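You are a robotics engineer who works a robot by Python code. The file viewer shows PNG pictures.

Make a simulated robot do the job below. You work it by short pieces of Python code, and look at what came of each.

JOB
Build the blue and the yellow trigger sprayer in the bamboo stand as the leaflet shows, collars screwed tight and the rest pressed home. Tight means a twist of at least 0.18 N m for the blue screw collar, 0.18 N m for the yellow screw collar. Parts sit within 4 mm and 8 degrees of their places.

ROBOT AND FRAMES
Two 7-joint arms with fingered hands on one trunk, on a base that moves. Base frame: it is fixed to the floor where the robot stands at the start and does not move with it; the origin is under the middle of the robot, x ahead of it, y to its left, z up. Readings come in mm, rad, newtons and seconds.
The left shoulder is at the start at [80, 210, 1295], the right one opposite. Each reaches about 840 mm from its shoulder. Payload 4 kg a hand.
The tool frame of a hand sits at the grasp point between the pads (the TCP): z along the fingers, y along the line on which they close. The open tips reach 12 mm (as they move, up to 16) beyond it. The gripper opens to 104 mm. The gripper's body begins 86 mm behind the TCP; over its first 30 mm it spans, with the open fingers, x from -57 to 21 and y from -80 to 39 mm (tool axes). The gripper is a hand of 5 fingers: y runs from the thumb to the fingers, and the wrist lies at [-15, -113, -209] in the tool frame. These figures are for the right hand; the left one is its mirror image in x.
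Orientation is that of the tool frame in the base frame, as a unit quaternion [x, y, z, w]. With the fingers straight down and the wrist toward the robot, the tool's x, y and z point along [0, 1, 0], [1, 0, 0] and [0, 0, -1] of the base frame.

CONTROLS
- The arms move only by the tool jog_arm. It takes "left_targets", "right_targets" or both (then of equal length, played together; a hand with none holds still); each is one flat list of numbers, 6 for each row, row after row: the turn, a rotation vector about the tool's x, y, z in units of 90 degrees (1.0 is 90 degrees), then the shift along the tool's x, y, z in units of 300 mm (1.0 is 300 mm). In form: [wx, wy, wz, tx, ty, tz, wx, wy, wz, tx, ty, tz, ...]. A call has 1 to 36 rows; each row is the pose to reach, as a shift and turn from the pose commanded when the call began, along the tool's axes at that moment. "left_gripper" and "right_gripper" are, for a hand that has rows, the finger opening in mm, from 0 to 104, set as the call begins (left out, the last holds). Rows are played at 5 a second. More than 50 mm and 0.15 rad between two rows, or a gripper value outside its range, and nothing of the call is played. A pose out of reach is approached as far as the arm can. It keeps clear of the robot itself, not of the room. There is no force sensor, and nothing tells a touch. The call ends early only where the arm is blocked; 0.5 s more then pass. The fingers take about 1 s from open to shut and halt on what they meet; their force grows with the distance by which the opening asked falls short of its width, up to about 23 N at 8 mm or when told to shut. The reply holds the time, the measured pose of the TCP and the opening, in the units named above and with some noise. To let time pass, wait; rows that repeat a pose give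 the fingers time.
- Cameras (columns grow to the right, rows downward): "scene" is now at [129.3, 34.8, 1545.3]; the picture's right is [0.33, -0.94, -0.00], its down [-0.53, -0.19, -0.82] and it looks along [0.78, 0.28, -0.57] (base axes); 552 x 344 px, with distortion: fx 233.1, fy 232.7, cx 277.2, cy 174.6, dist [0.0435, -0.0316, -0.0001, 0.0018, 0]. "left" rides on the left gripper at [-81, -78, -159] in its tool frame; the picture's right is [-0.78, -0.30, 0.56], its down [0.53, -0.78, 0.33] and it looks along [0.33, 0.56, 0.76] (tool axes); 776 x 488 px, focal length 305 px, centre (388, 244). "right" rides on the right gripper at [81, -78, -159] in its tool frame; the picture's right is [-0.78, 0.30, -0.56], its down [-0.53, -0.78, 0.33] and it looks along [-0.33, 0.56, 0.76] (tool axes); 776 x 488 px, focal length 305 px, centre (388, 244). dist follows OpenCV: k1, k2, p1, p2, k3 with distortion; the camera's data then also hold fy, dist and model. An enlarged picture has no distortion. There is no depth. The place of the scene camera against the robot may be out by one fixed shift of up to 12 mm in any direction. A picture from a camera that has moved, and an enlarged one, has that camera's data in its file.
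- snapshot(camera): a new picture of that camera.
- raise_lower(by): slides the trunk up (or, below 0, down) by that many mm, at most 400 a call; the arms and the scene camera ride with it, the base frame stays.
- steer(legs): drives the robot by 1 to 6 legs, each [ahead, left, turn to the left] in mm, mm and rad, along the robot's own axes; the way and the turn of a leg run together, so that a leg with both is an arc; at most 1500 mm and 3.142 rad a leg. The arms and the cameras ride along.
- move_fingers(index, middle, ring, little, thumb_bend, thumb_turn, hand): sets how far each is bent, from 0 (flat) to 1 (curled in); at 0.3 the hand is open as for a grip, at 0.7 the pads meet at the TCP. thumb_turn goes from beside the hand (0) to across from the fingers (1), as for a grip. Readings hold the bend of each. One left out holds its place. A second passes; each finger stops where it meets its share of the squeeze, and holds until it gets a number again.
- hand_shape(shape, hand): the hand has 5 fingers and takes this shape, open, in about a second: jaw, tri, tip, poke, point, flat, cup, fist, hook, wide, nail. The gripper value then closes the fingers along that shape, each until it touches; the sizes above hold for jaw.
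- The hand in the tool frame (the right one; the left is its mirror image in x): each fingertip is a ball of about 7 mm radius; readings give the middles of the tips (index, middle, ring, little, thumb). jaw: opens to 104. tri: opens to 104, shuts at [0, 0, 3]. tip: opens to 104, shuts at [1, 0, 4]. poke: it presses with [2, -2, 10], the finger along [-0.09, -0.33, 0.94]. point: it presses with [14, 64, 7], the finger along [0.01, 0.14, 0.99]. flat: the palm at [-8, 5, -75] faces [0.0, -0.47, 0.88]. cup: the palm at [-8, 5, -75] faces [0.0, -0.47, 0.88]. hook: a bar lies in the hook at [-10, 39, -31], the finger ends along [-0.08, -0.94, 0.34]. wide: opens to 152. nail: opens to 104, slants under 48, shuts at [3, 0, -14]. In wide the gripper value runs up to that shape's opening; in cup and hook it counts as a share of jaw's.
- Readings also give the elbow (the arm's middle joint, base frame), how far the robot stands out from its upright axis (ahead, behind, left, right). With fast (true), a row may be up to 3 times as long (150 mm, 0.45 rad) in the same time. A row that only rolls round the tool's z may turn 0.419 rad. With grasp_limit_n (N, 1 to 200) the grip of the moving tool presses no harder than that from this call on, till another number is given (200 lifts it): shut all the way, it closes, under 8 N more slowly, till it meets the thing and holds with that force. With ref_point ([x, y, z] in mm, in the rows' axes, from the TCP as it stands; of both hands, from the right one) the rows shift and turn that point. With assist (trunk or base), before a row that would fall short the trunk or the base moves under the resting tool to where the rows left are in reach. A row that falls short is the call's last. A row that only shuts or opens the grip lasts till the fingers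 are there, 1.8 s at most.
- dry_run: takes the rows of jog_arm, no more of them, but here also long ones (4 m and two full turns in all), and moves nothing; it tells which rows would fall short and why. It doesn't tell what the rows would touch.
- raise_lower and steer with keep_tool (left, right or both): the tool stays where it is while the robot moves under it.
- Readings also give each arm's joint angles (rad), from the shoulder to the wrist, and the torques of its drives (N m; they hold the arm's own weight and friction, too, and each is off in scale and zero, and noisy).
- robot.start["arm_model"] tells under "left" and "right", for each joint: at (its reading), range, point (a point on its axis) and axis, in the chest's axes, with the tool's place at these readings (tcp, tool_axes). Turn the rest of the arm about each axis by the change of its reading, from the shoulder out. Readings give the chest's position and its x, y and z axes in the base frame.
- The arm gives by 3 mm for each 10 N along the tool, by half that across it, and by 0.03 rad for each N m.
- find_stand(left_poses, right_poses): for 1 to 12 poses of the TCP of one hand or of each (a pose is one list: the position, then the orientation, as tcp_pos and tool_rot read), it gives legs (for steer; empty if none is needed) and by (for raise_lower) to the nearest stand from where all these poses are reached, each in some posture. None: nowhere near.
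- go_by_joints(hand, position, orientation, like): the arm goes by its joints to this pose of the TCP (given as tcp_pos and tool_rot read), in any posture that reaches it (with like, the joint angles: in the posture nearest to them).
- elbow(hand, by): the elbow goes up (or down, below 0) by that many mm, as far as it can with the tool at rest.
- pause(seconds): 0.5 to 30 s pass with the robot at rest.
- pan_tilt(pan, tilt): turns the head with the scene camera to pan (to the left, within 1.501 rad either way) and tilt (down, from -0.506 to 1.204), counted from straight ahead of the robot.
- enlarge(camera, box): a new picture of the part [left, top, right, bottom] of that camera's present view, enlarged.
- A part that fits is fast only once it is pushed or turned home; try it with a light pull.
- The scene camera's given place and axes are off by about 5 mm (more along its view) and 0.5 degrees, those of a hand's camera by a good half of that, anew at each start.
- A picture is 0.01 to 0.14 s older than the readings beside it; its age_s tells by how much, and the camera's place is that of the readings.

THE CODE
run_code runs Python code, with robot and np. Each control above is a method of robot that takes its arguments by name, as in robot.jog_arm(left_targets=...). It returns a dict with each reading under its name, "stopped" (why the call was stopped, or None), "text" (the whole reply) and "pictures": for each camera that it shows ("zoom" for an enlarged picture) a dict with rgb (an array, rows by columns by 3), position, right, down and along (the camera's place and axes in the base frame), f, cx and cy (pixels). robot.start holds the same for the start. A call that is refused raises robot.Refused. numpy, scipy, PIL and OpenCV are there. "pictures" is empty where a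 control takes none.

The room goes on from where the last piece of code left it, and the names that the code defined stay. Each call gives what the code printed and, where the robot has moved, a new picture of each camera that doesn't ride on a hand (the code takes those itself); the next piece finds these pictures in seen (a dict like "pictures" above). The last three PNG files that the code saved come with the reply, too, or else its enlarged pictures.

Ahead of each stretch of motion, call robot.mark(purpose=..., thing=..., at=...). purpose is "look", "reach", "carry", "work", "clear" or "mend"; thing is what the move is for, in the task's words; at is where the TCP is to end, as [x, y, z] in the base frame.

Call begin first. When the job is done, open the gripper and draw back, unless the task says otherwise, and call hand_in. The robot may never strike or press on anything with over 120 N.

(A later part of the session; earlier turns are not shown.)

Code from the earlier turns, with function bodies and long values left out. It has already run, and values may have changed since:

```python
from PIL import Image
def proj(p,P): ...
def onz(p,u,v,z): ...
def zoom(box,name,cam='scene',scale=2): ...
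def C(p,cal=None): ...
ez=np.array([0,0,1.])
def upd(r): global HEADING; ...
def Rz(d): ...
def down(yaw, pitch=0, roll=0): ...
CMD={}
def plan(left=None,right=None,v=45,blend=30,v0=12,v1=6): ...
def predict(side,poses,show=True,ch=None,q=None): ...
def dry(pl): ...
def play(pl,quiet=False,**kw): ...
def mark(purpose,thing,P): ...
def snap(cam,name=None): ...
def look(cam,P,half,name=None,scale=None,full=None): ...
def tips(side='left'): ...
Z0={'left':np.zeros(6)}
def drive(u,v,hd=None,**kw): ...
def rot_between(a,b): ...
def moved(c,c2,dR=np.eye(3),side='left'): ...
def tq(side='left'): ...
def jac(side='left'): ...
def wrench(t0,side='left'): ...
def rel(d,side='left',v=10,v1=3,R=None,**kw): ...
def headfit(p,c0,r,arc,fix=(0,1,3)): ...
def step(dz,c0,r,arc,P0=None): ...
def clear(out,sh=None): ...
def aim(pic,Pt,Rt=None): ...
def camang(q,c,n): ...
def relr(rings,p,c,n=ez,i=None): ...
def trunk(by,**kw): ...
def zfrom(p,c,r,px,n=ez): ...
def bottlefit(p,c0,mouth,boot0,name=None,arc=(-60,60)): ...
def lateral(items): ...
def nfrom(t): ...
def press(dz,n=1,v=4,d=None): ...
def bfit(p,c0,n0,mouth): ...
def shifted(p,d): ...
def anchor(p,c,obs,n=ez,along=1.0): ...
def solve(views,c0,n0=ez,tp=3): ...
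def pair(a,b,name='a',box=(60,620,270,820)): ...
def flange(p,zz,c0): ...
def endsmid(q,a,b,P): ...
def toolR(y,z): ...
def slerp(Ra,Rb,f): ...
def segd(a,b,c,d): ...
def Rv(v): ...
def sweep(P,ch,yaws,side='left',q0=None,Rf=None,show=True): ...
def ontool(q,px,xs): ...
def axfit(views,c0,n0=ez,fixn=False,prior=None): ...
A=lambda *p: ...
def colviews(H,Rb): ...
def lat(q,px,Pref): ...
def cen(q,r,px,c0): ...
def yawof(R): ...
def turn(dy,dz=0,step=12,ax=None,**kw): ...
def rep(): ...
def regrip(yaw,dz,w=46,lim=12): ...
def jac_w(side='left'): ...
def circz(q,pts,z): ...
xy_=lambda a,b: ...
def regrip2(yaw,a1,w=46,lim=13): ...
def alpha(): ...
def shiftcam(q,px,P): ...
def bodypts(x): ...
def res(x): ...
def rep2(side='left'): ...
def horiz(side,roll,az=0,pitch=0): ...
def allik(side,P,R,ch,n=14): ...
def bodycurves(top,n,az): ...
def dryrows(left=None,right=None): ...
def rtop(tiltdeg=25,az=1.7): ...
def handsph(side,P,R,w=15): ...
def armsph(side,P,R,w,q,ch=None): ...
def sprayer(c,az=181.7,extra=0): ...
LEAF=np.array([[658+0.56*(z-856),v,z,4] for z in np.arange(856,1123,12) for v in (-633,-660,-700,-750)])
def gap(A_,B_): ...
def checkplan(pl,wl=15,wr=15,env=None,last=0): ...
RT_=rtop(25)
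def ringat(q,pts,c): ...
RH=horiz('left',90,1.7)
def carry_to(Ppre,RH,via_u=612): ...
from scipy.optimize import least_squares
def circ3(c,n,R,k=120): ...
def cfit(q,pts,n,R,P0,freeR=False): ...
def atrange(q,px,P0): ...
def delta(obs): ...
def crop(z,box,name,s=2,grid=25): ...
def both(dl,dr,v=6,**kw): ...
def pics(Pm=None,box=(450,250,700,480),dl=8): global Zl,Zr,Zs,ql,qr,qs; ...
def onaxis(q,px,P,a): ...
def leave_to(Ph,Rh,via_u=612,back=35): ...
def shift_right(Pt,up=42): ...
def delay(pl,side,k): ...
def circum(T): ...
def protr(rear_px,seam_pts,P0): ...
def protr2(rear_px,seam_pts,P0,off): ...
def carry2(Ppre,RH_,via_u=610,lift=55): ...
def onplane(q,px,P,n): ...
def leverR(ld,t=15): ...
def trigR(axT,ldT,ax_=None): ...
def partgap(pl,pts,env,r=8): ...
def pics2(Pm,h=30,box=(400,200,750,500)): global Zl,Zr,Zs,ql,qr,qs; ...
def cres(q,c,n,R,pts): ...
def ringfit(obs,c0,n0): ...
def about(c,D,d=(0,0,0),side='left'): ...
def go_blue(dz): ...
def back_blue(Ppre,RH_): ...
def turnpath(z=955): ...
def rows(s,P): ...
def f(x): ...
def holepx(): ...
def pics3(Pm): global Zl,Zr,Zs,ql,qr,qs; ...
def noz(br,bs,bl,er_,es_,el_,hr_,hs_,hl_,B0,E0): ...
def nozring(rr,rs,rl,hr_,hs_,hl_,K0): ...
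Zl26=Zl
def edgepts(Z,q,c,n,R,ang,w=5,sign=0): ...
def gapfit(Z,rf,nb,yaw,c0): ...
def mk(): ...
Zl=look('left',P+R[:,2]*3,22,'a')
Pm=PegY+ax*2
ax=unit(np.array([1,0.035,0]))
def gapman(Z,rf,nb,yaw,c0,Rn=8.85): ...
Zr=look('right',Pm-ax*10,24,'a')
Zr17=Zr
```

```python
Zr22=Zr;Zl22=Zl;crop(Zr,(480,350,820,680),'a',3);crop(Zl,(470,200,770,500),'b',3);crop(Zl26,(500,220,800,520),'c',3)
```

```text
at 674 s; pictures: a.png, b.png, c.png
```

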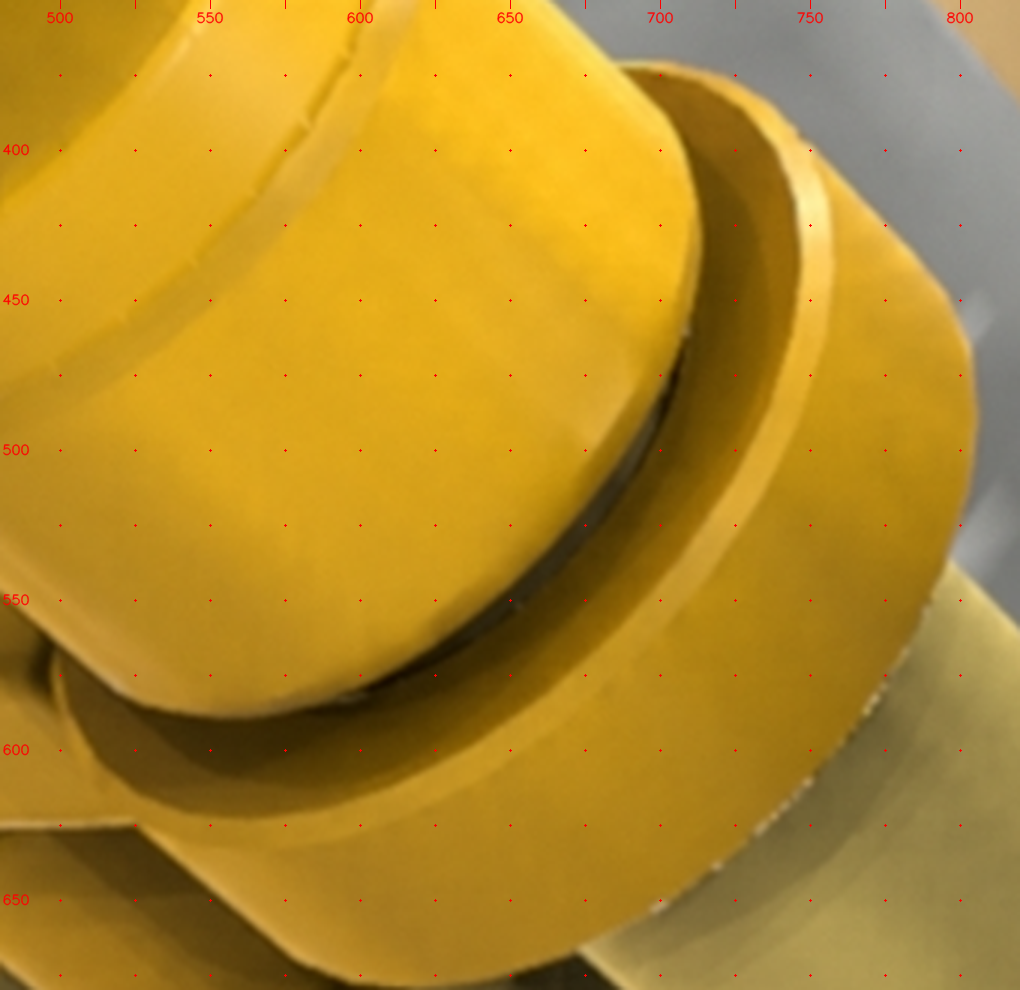

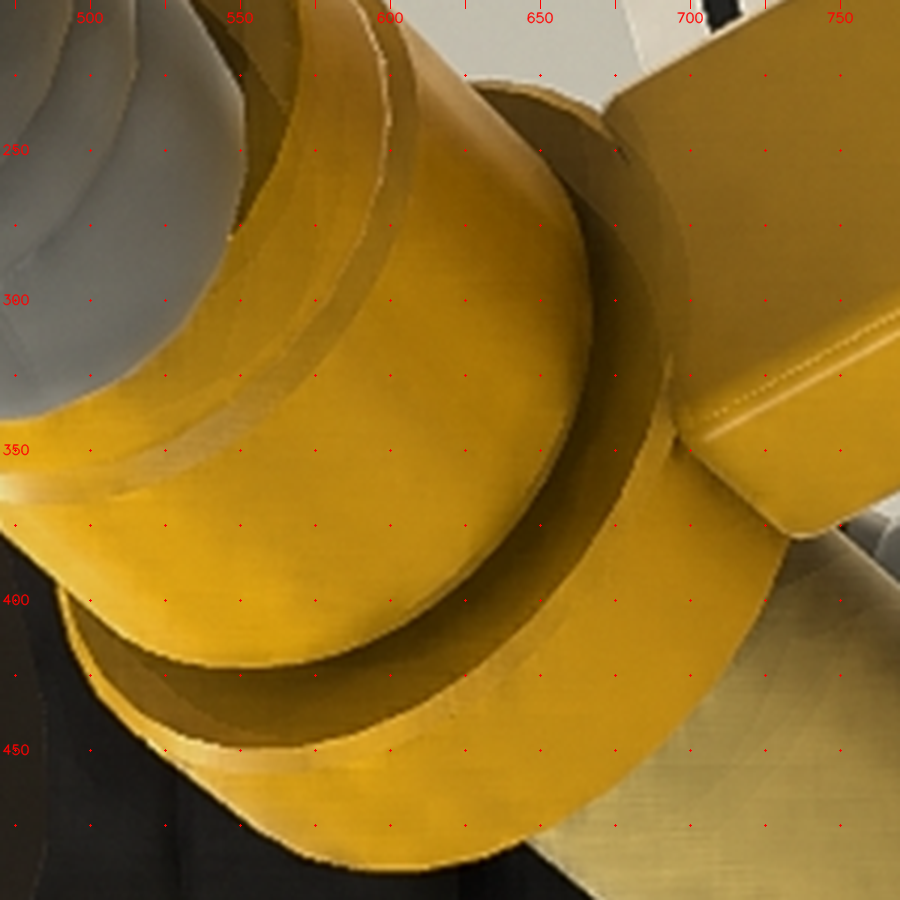

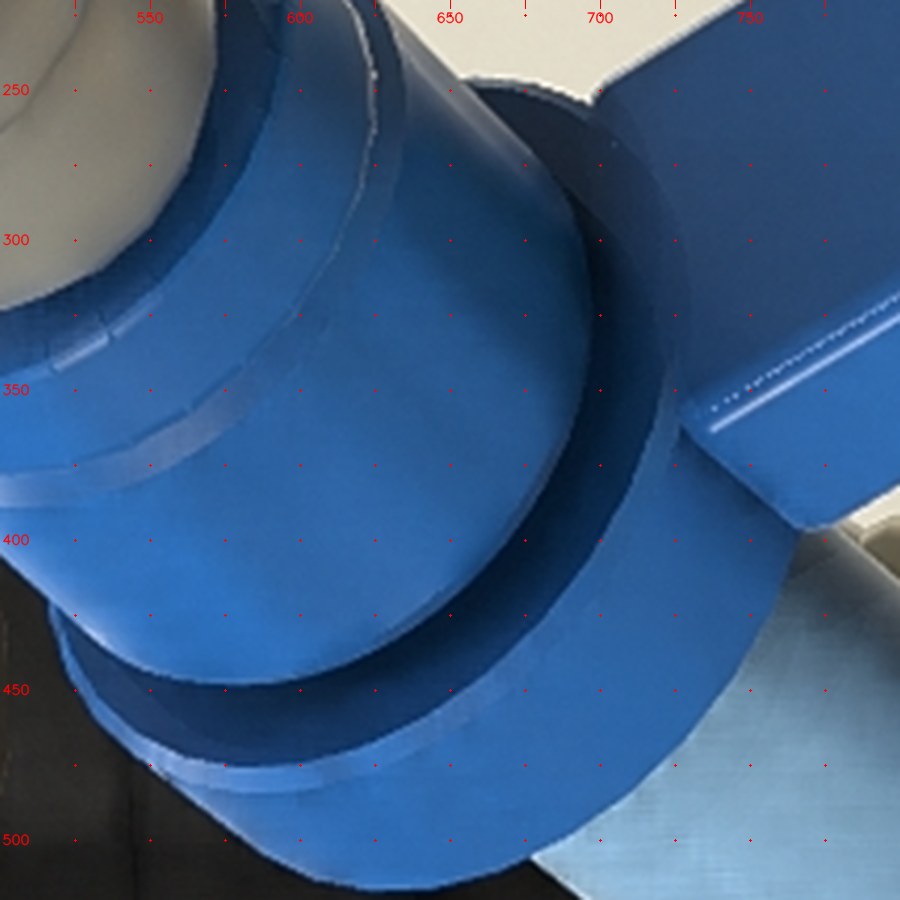

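```python
print('yellow now');gapman(Zr22,[(730,388),(744,412),(747,445),(738,480),(718,520),(690,557),(655,590),(615,613),(570,622),(535,617)],[(706,395),(714,430),(707,465),(688,503),(662,535),(630,564),(595,583),(560,589),(530,584)],3,np.array([667,-519,1079.]))
gapman(Zl22,[(693,320),(684,350),(668,380),(645,407),(615,432),(585,446),(555,449),(525,441)],[(659,265),(667,300),(662,335),(645,368),(620,397),(590,416),(555,423),(525,419)],3,np.array([668,-519,1076.]))
print('blue at 26 N');gapman(Zl26,[(722,345),(712,378),(694,410),(670,437),(640,459),(610,472),(580,476),(555,471)],[(690,290),(697,325),(692,360),(675,393),(650,420),(620,440),(585,449),(555,445)],3.5,np.array([667,-399,1077.]))
```

```text
yellow now
gap 1.81 lateral -0.03 2.9 2.3 view angle 54.3
gap 1.58 lateral -0.11 1.1 3.0 view angle 46.1
blue at 26 N
gap 1.51 lateral 0.08 1.9 2.6 view angle 45.9
at 674 s; pictures: none, as the robot has not moved
```

```python
p,R=CMD['left'];p2,R2=CMD['right'];print(p,p2)
mark('clear','yellow nozzle',[640,-518,1079])
r=play(plan(left=[(np.array([641.5,-512.5,1081.]),R)],right=[(np.array([725,-517.6,1077.5]),R2)],v=6,v0=4,v1=4),quiet=True)
rep2('left');rep2('right')
Zr=look('right',np.array([690,-518,1075.]),45,'b');Zs=look('scene',np.array([690,-460,1040.]),90,'a');qs=C(Zs);qr=C(Zr)
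Zy=look('scene',np.array([970,208,880.]),50,'c');qy=C(Zy)
```

```text
[ 657.48 -508.2  1081.6 ] [ 714.51 -520.64 1076.7 ]
tcp [ 643.9 -514.5 1078.4] m-c [ 2.4 -2.  -2.6] F [ 0.6  0.9 -0.1] open 0.0
tcp [ 723.1 -517.3 1077.3] m-c [-1.9  0.3 -0.2] F [-1.2 -0.8 -2.6] open 8.9
at 675 s; pictures: scene, b.png, a.png, c.png
```

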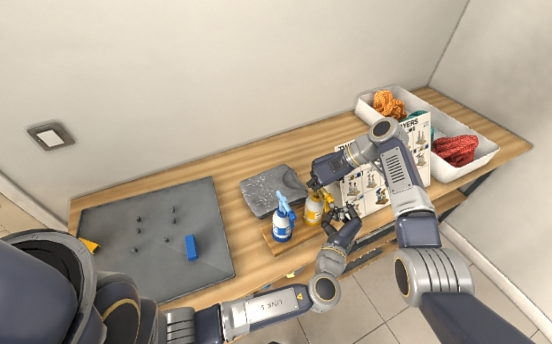

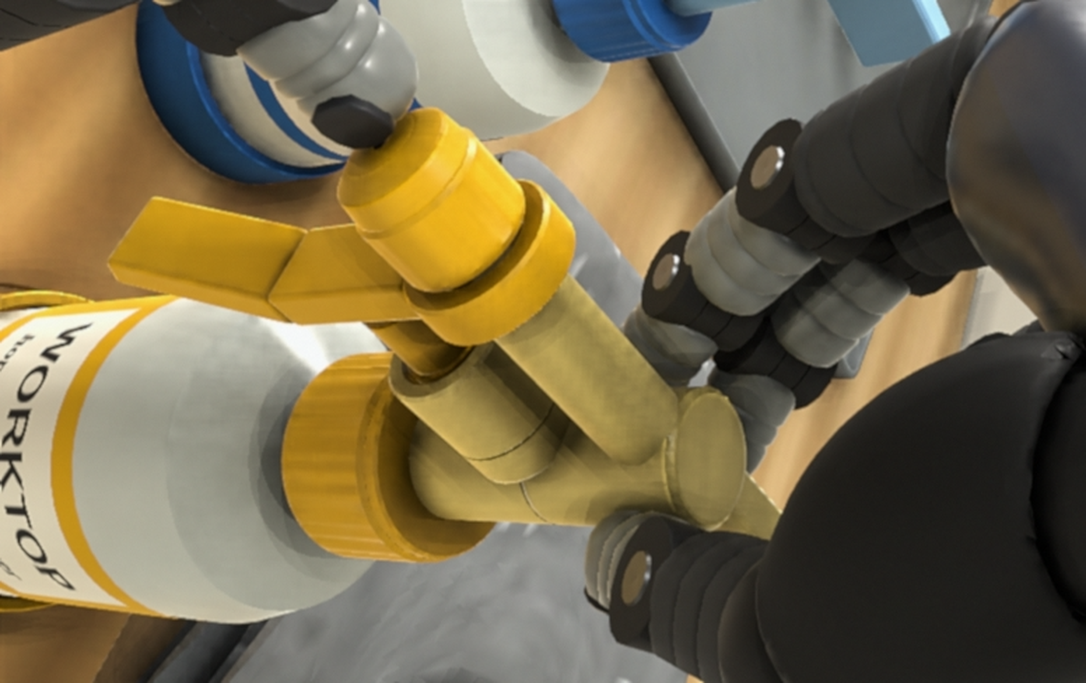

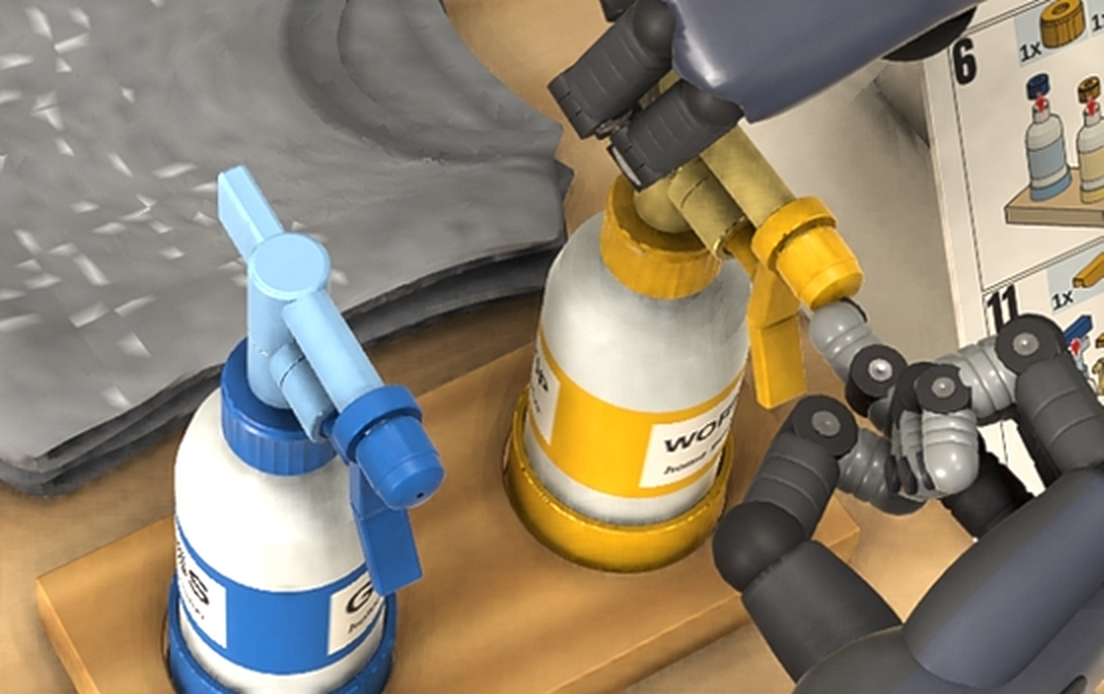

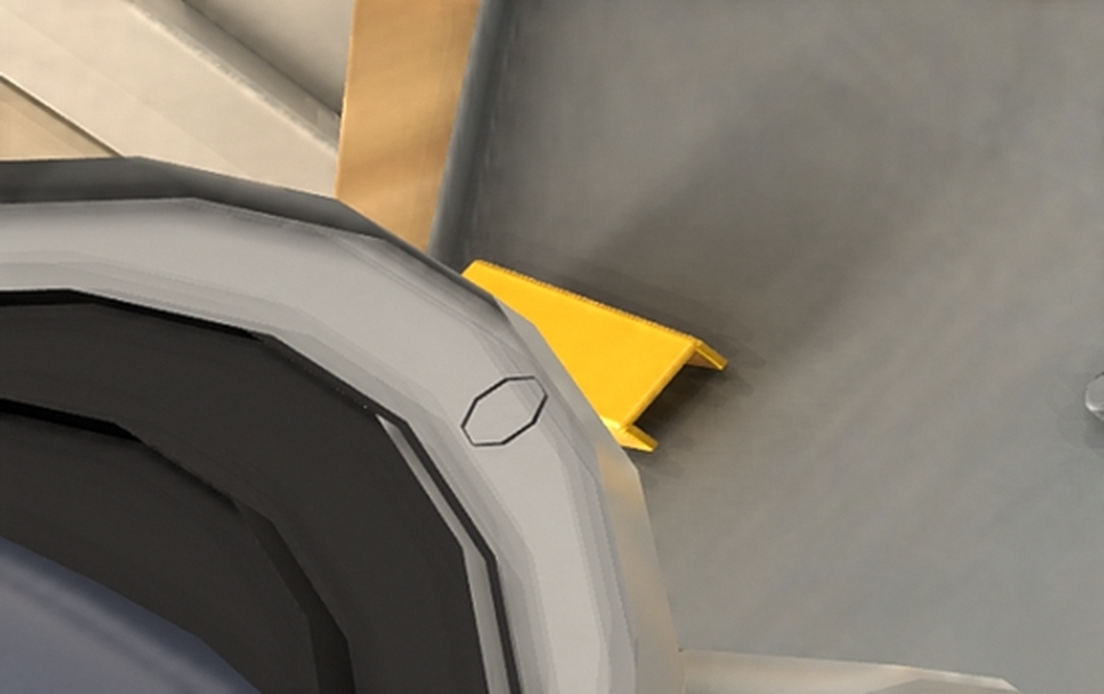

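```python
fr=snap('right');Image.fromarray(fr['rgb']).save('a.png')
Z1=look('right',np.array([965,205,878.]),30,None,full=fr)
a=(255*(Z1['rgb']/255.)**0.6).astype(np.uint8);Image.fromarray(a).save('b.png')
Z2=look('right',np.array([810,-100,878.]),40,'c',full=fr)
```

```text
at 675 s; pictures: a.png, b.png, c.png
```

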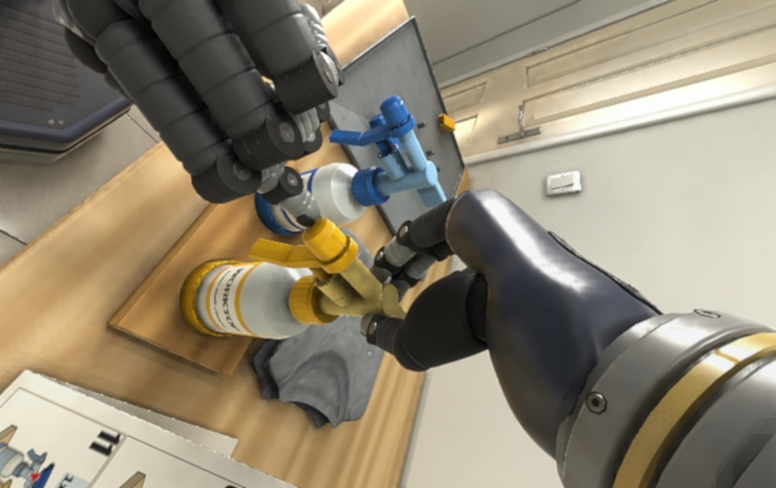

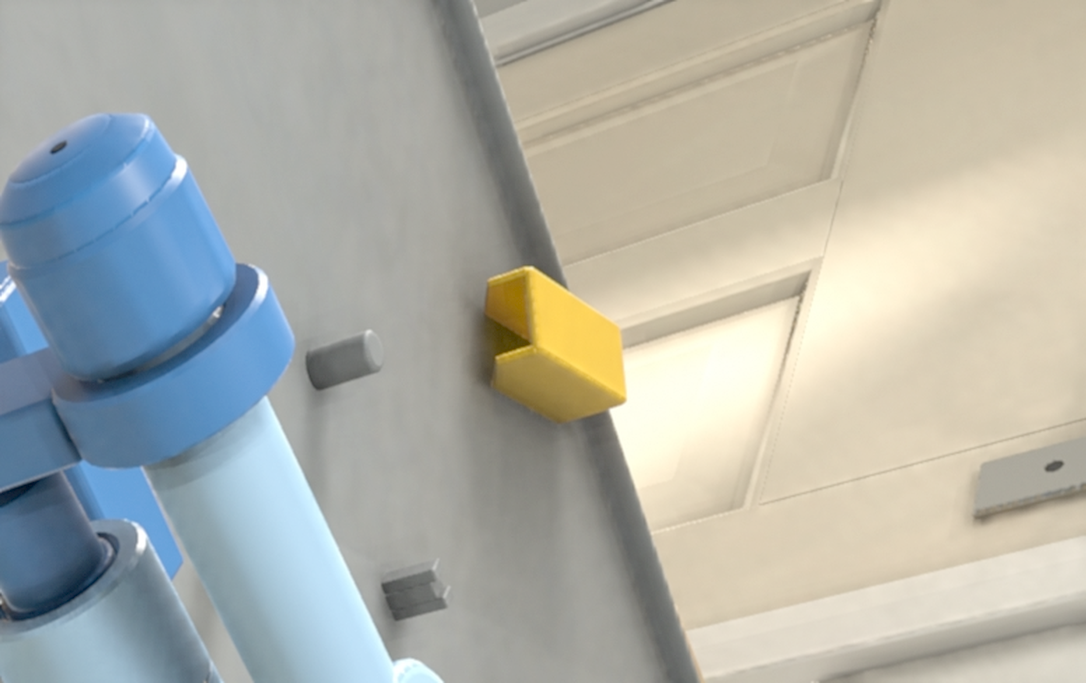

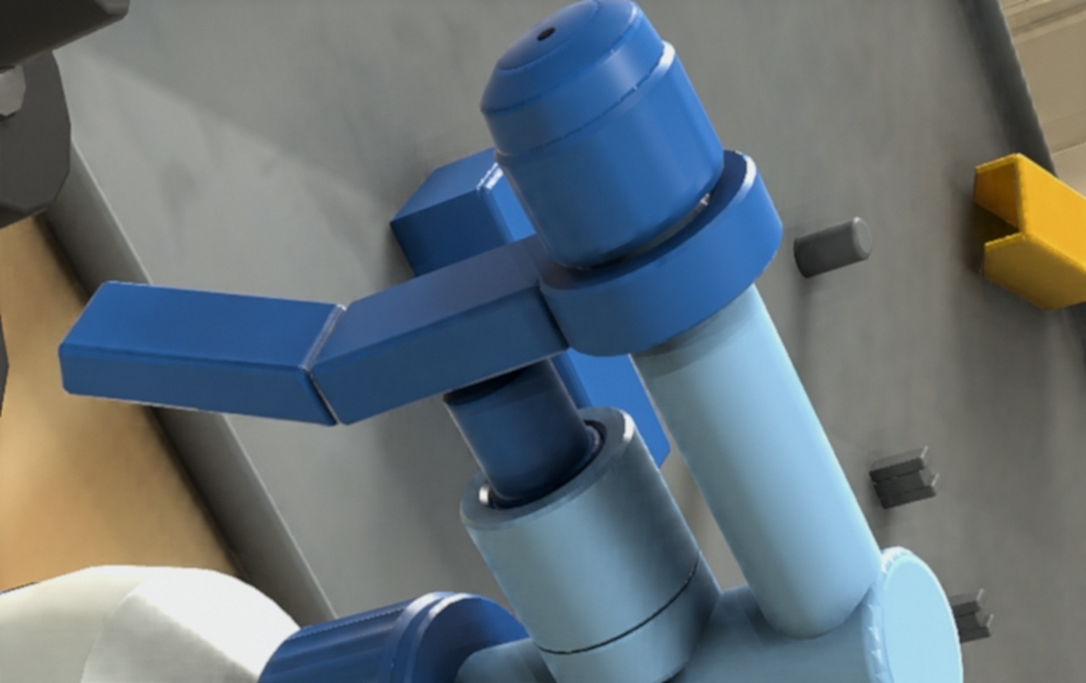

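```python
z=zoom([0,390,156,488],'a','right',1.4)
z2=zoom([80,420,188,488],'b','right',1.4)
Image.open('leaf.png').save('c.png')
```

```text
at 675 s; pictures: a.png, b.png, c.png
```

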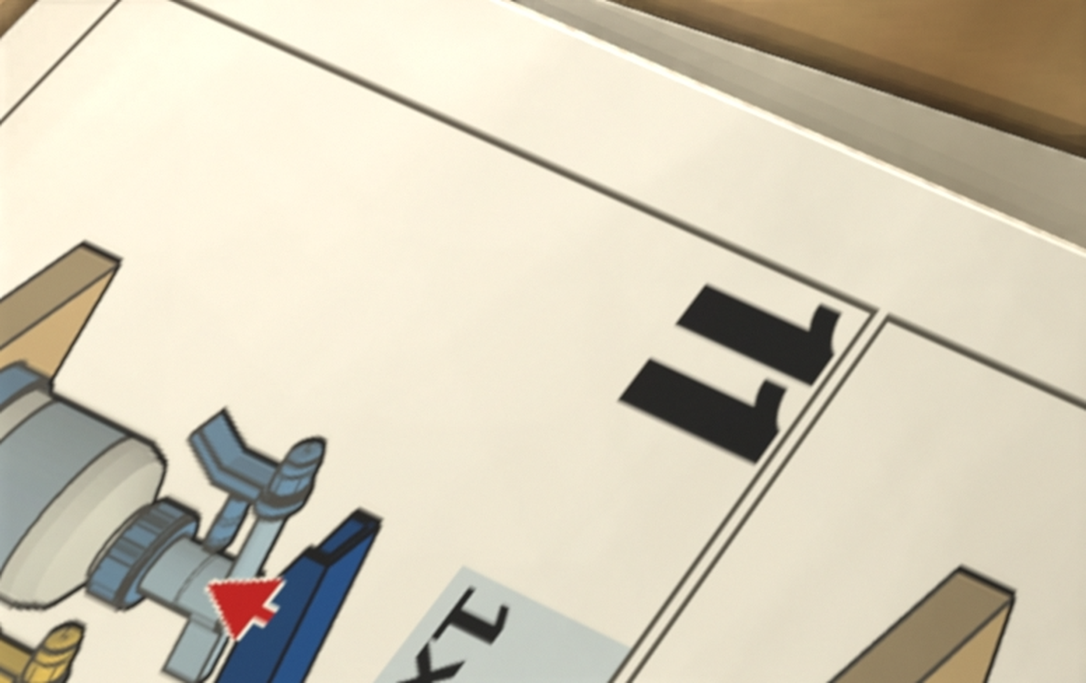

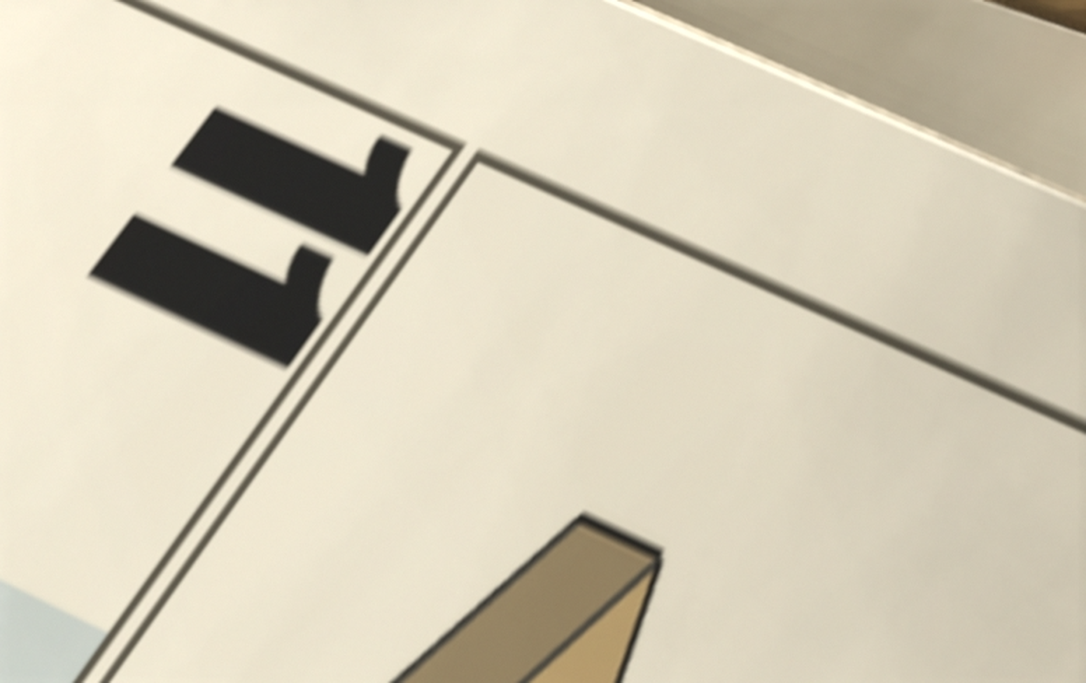

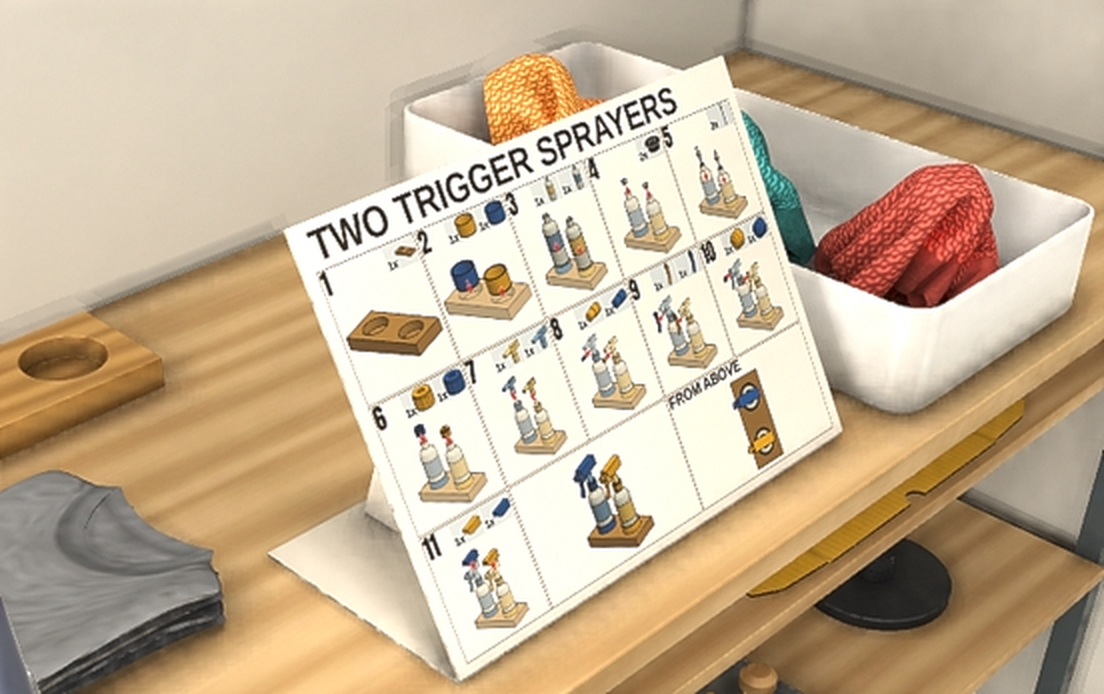

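```python
print('yellow top corners',[onz(qy,*px,889).round(0) for px in ((478,261),(697,339),(621,426))])
top=cfit(qr,[(708,388),(736,415),(746,465),(735,510),(712,530),(683,505),(675,460),(685,410)],ez,10.1,np.array([719,-517,1086.]),freeR=True)[0]
rg=cfit(qr,[(574,235),(565,280),(535,320),(497,340)],ax,10.7,np.array([676,-518,1079.]))[0];print(top.round(1),rg.round(1),'yaw',np.degrees(np.arctan2(top[1]-rg[1],top[0]-rg[0])))
SY=np.array([970,208.]);RSY=down(-45,roll=15)
p,R=CMD['left'];p2,R2=CMD['right']
ENV=np.vstack([sprayer((716,-395),extra=3),sprayer((719,-518),extra=3),LEAF])
Rm1=down(-55); Rm2=slerp(down(-80),RH,0.45); Rm3=slerp(down(-88),RH,0.85)
Ph=np.array([SY[0]-1,SY[1]+2.5,890.])-RSY[:,2]*55
WL=[(p-ax*30,R),(np.array([606,-475,1082.]),R),(np.array([606,-380,1083.]),slerp(Rm3,R,0.3)),(np.array([622,-312,1070.]),Rm2),(np.array([695,-230,1070.]),Rm1),(np.array([850,20,1020.]),down(-48,roll=10)),(Ph-RSY[:,2]*30,RSY),(Ph,RSY)]
RPK=Rz(-25)@RT_;PPK=np.array([668,-650,1058.])
WR=[(p2-R2[:,2]*46,R2),(np.array([690,-590,1115.]),slerp(R2,RPK,0.5)),(PPK,RPK)]
pl=plan(left=WL,right=WR,v=42,v0=8,v1=6,blend=25)
checkplan(pl,0,38,ENV);dry(pl)
o=predict('left',pl['left'],show=False);predict('left',[(Ph+RSY[:,2]*55,RSY)],q=o[-1][0])
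RPL=down(-88.2,roll=15);predict('left',[(np.array([719,-518,z]),RPL) for z in (1130,1090)]+[(np.array([716,-395,1090.]),down(-88.2))],q=o[len(o)*2//3][0]);
```

```text
yellow top corners [array([1002.,  226.,  889.]), array([947., 169., 889.]), array([928., 188., 889.])]
[ 719.3 -517.9 1085.7] [ 675.7 -518.4 1078.4] yaw 0.689579167525188
arm-arm (54, 2, 5) row 0 of 32
left-env (2, 0, 95) row 0 of 32
right-env (7, 2, 61) row 1 of 32
{'left': array([ 1.46,  0.72,  0.06,  0.76,  0.63, -1.25, -1.74]), 'right': array([ 0.04,  0.91, -0.09,  0.79,  0.82, -1.55, -2.02])}
32 rows; every row is in reach
left fingertips at the last pose, as now bent (base frame): [[918.0, 334.0, 940.0], [917.0, 333.0, 991.0], [922.0, 346.0, 1003.0], [927.0, 354.0, 1013.0], [909.0, 323.0, 981.0]]
right fingertips at the last pose, as now bent (base frame): [[751.0, -532.0, 1051.0], [764.0, -541.0, 1058.0], [747.0, -549.0, 1129.0], [756.0, -552.0, 1139.0], [752.0, -561.0, 1056.0]]
  0 err 0 [ 1.47  0.83  0.09  0.39  0.68 -1.05 -1.92] elb [ 645.   71. 1180.] wr [ 861.  263. 1096.]
  0 err 0 [ 0.23  0.78 -0.76  1.55  0.42 -1.42 -0.19] elb [ 661. -154. 1173.] wr [ 676. -406. 1336.]
  1 err 0 [ 0.25  0.7  -0.79  1.52  0.38 -1.32 -0.22] elb [ 647. -141. 1157.] wr [ 676. -406. 1296.]
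  2 err 0 [ 0.6   0.47 -0.7   1.79  0.66 -1.56 -0.43] elb [ 606.  -70. 1123.] wr [ 727. -281. 1299.]
at 675 s; pictures: scene
```

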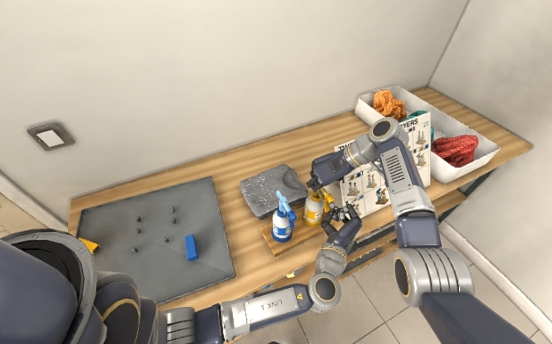

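```python
SY=np.array([966,207.5]);RSY=down(-44,roll=15)
Ph=np.array([SY[0]-1,SY[1]+2.5,890.])-RSY[:,2]*55
WL[-2:]=[(Ph-RSY[:,2]*30,RSY),(Ph,RSY)]
pl=plan(left=WL,right=WR,v=42,v0=8,v1=6,blend=25)
mark('reach','yellow shroud',Ph)
r=play(pl,right_gripper=38)
r=upd(robot.hand_shape(shape='tri',hand='left'))
Zs=look('scene',np.array([690,-450,1040.]),90,'a');qs=C(Zs);Zl=look('left',np.array([*SY,880.]),50,'b');ql=C(Zl);fr=snap('right');Image.fromarray(fr['rgb']).save('c.png')
```

```text
t 682.3 left tcp [957.1 195.9 944. ] meas-cmd [ 2.  -3.9  0.9] rot [-0.21  0.08 -0.1 ] open 0.0 q [1.41, 0.688, 0.171, 0.819, 0.562, -1.276, -1.737] elb [ 625.   41. 1153.] chest z 1397.8
t 682.3 right tcp [ 666.3 -648.8 1060.1] meas-cmd [-1.7  1.2  2.1] rot [0.28 0.11 0.1 ] open 35.8 q [0.044, 0.895, -0.087, 0.817, 0.822, -1.567, -2.021] elb [ 337. -521. 1194.] chest z 1397.8
at 685 s; pictures: scene, a.png, b.png, c.png
```

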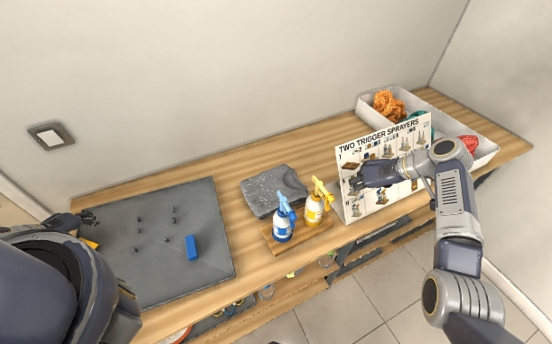

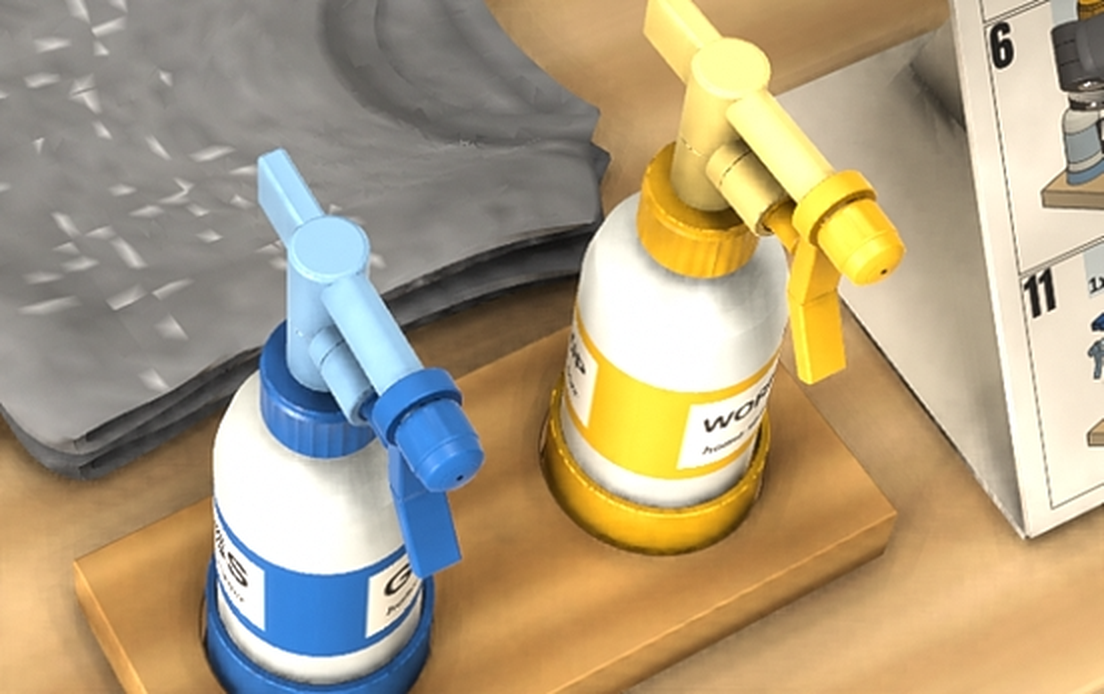

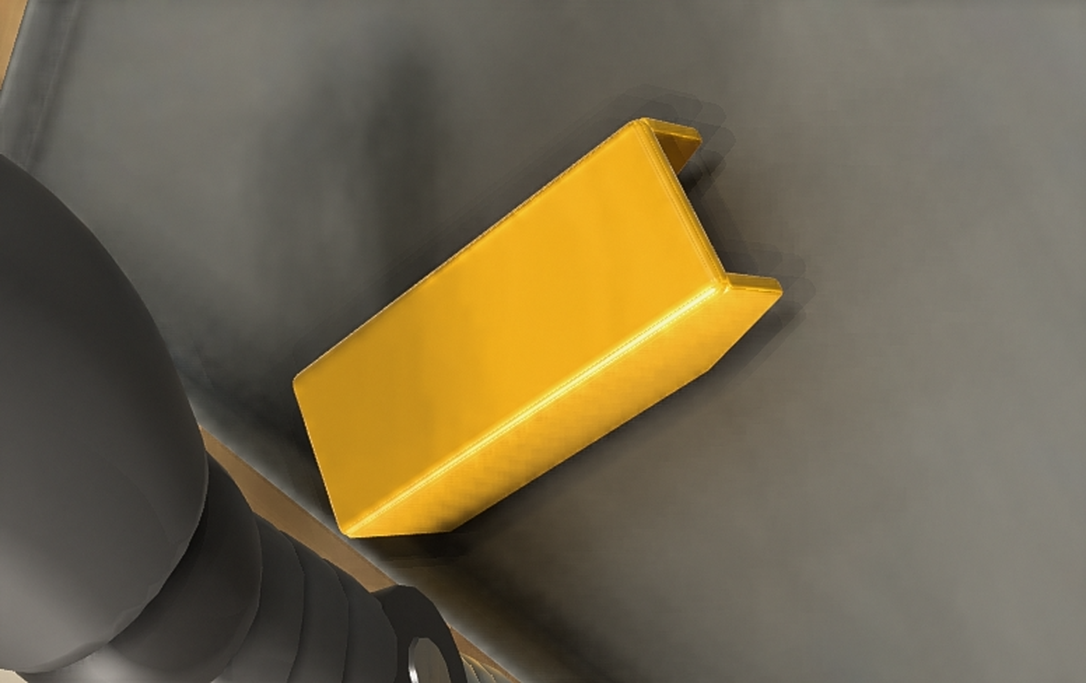

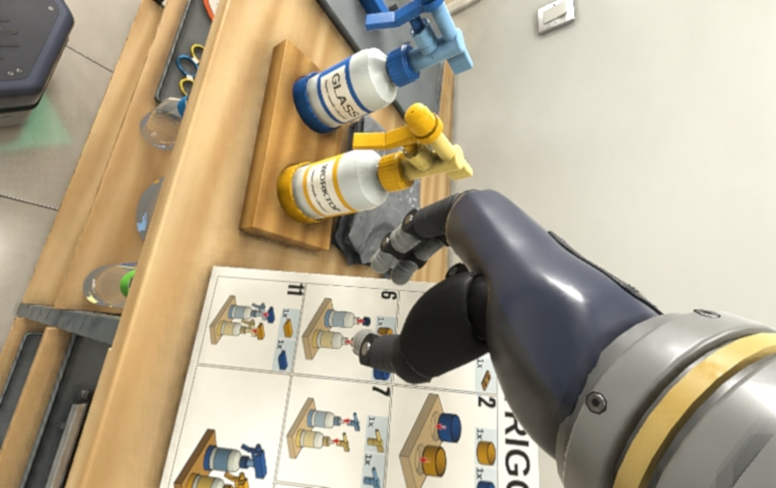

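```python
Zsh=Zl;qsh=ql
z=zoom([180,420,288,488],None,'right',1.4);Image.fromarray(np.rot90(z['rgb'])).save('a.png');ZL1=z
z=zoom([205,280,313,348],None,'right',1.4);Image.fromarray(np.rot90(z['rgb'])).save('b.png')
z=zoom([360,165,452,222],'c','scene',2);ZL3=z
```

```text
at 688 s; pictures: a.png, b.png, c.png
```

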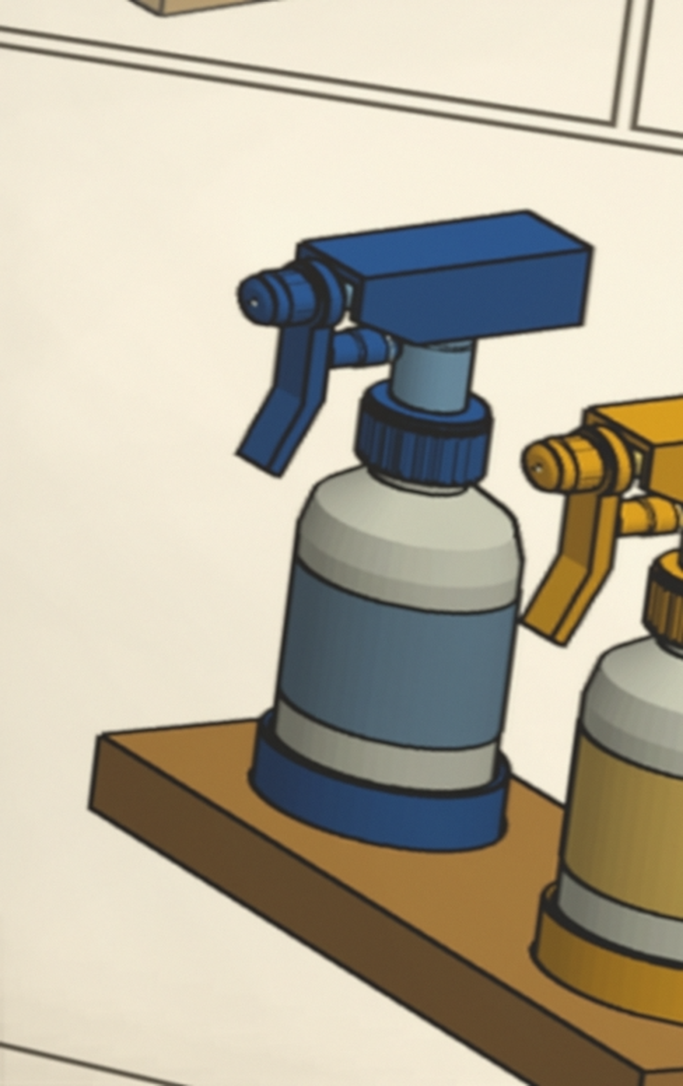

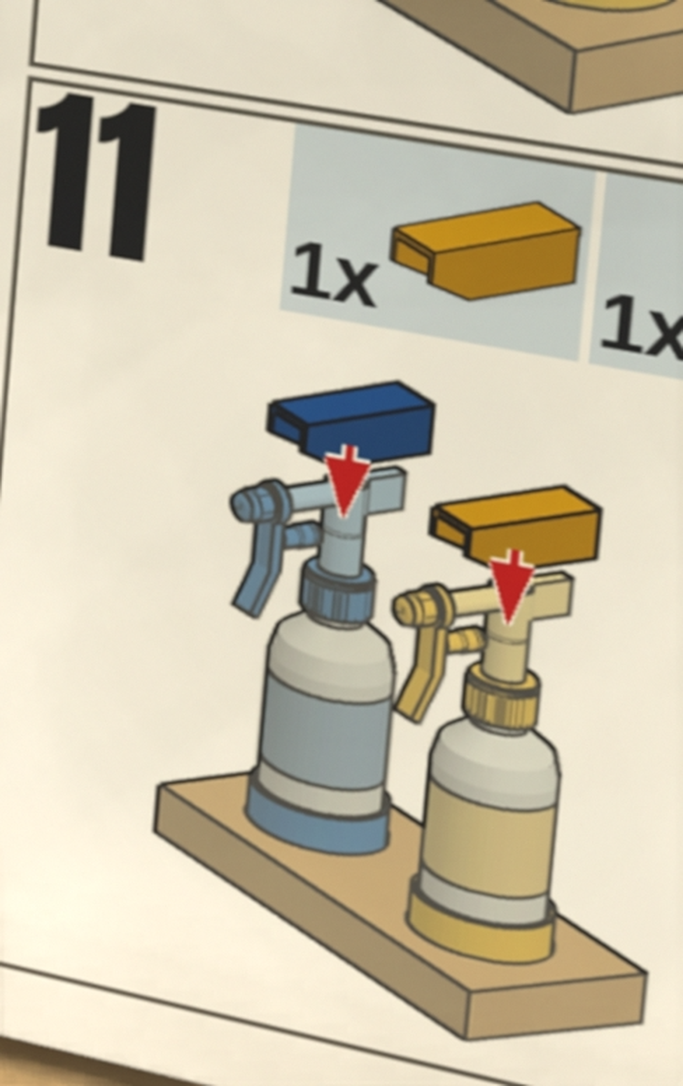

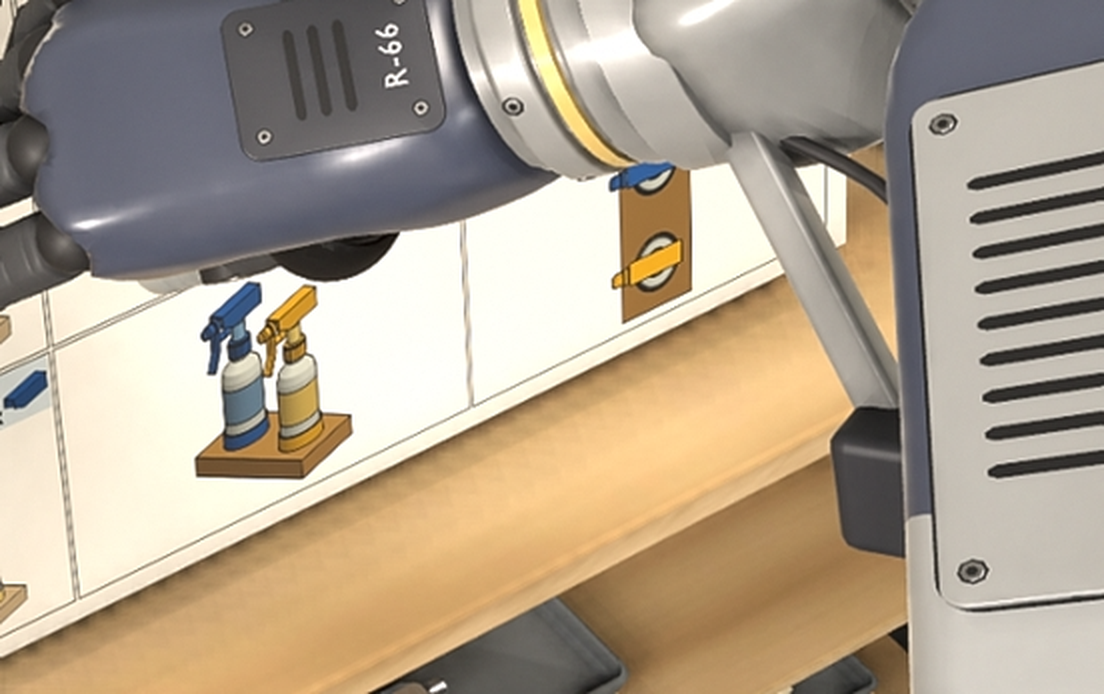

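```python
q=qsh
px={'bl':(292,381),'fl':(641,117),'fr':(731,286),'br':(345,538),'brb':(449,531),'kink':(712,367),'frl':(782,292),'fll':(702,136)}
def model(x):
    cu,cv,az,L,W,H,k,h2=x;a=np.array([np.cos(az),np.sin(az),0]);l=np.array([-a[1],a[0],0]);c=np.array([cu,cv,Z0])
    return {'bl':c+a*L/2-l*W/2+ez*H,'fl':c-a*L/2-l*W/2+ez*H,'fr':c-a*L/2+l*W/2+ez*H,'br':c+a*L/2+l*W/2+ez*H,'brb':c+a*L/2+l*W/2,'kink':c+a*(-L/2+k)+l*W/2,'frl':c-a*L/2+l*W/2+ez*(H-h2),'fll':c-a*L/2-l*W/2+ez*(H-h2)}
for Z0 in (865,866.5):
    s=least_squares(lambda x:np.concatenate([proj(q,model(x)[k])-np.array(px[k]) for k in px]),[966,207,0.8,80,27,24,20,13]);x=s.x;print(Z0,x.round(1),np.degrees(x[2]).round(1),np.abs(s.fun).max().round(1))
crop(Zsh,(600,90,820,330),'a',4)
fr=snap('right');Zr=look('right',np.array([712,-518,1078.]),45,'b',full=fr);qr=C(Zr);Zs=look('scene',np.array([712,-518,1078.]),30,'c');qs=C(Zs)
```

```text
865 [968.9 208.7   0.8  80.   26.6  25.1  21.3  14.3] 45.8 4.2
866.5 [967.9 208.4   0.8  79.5  26.4  24.9  21.1  14.2] 45.8 4.2
at 690 s; pictures: a.png, b.png, c.png
```

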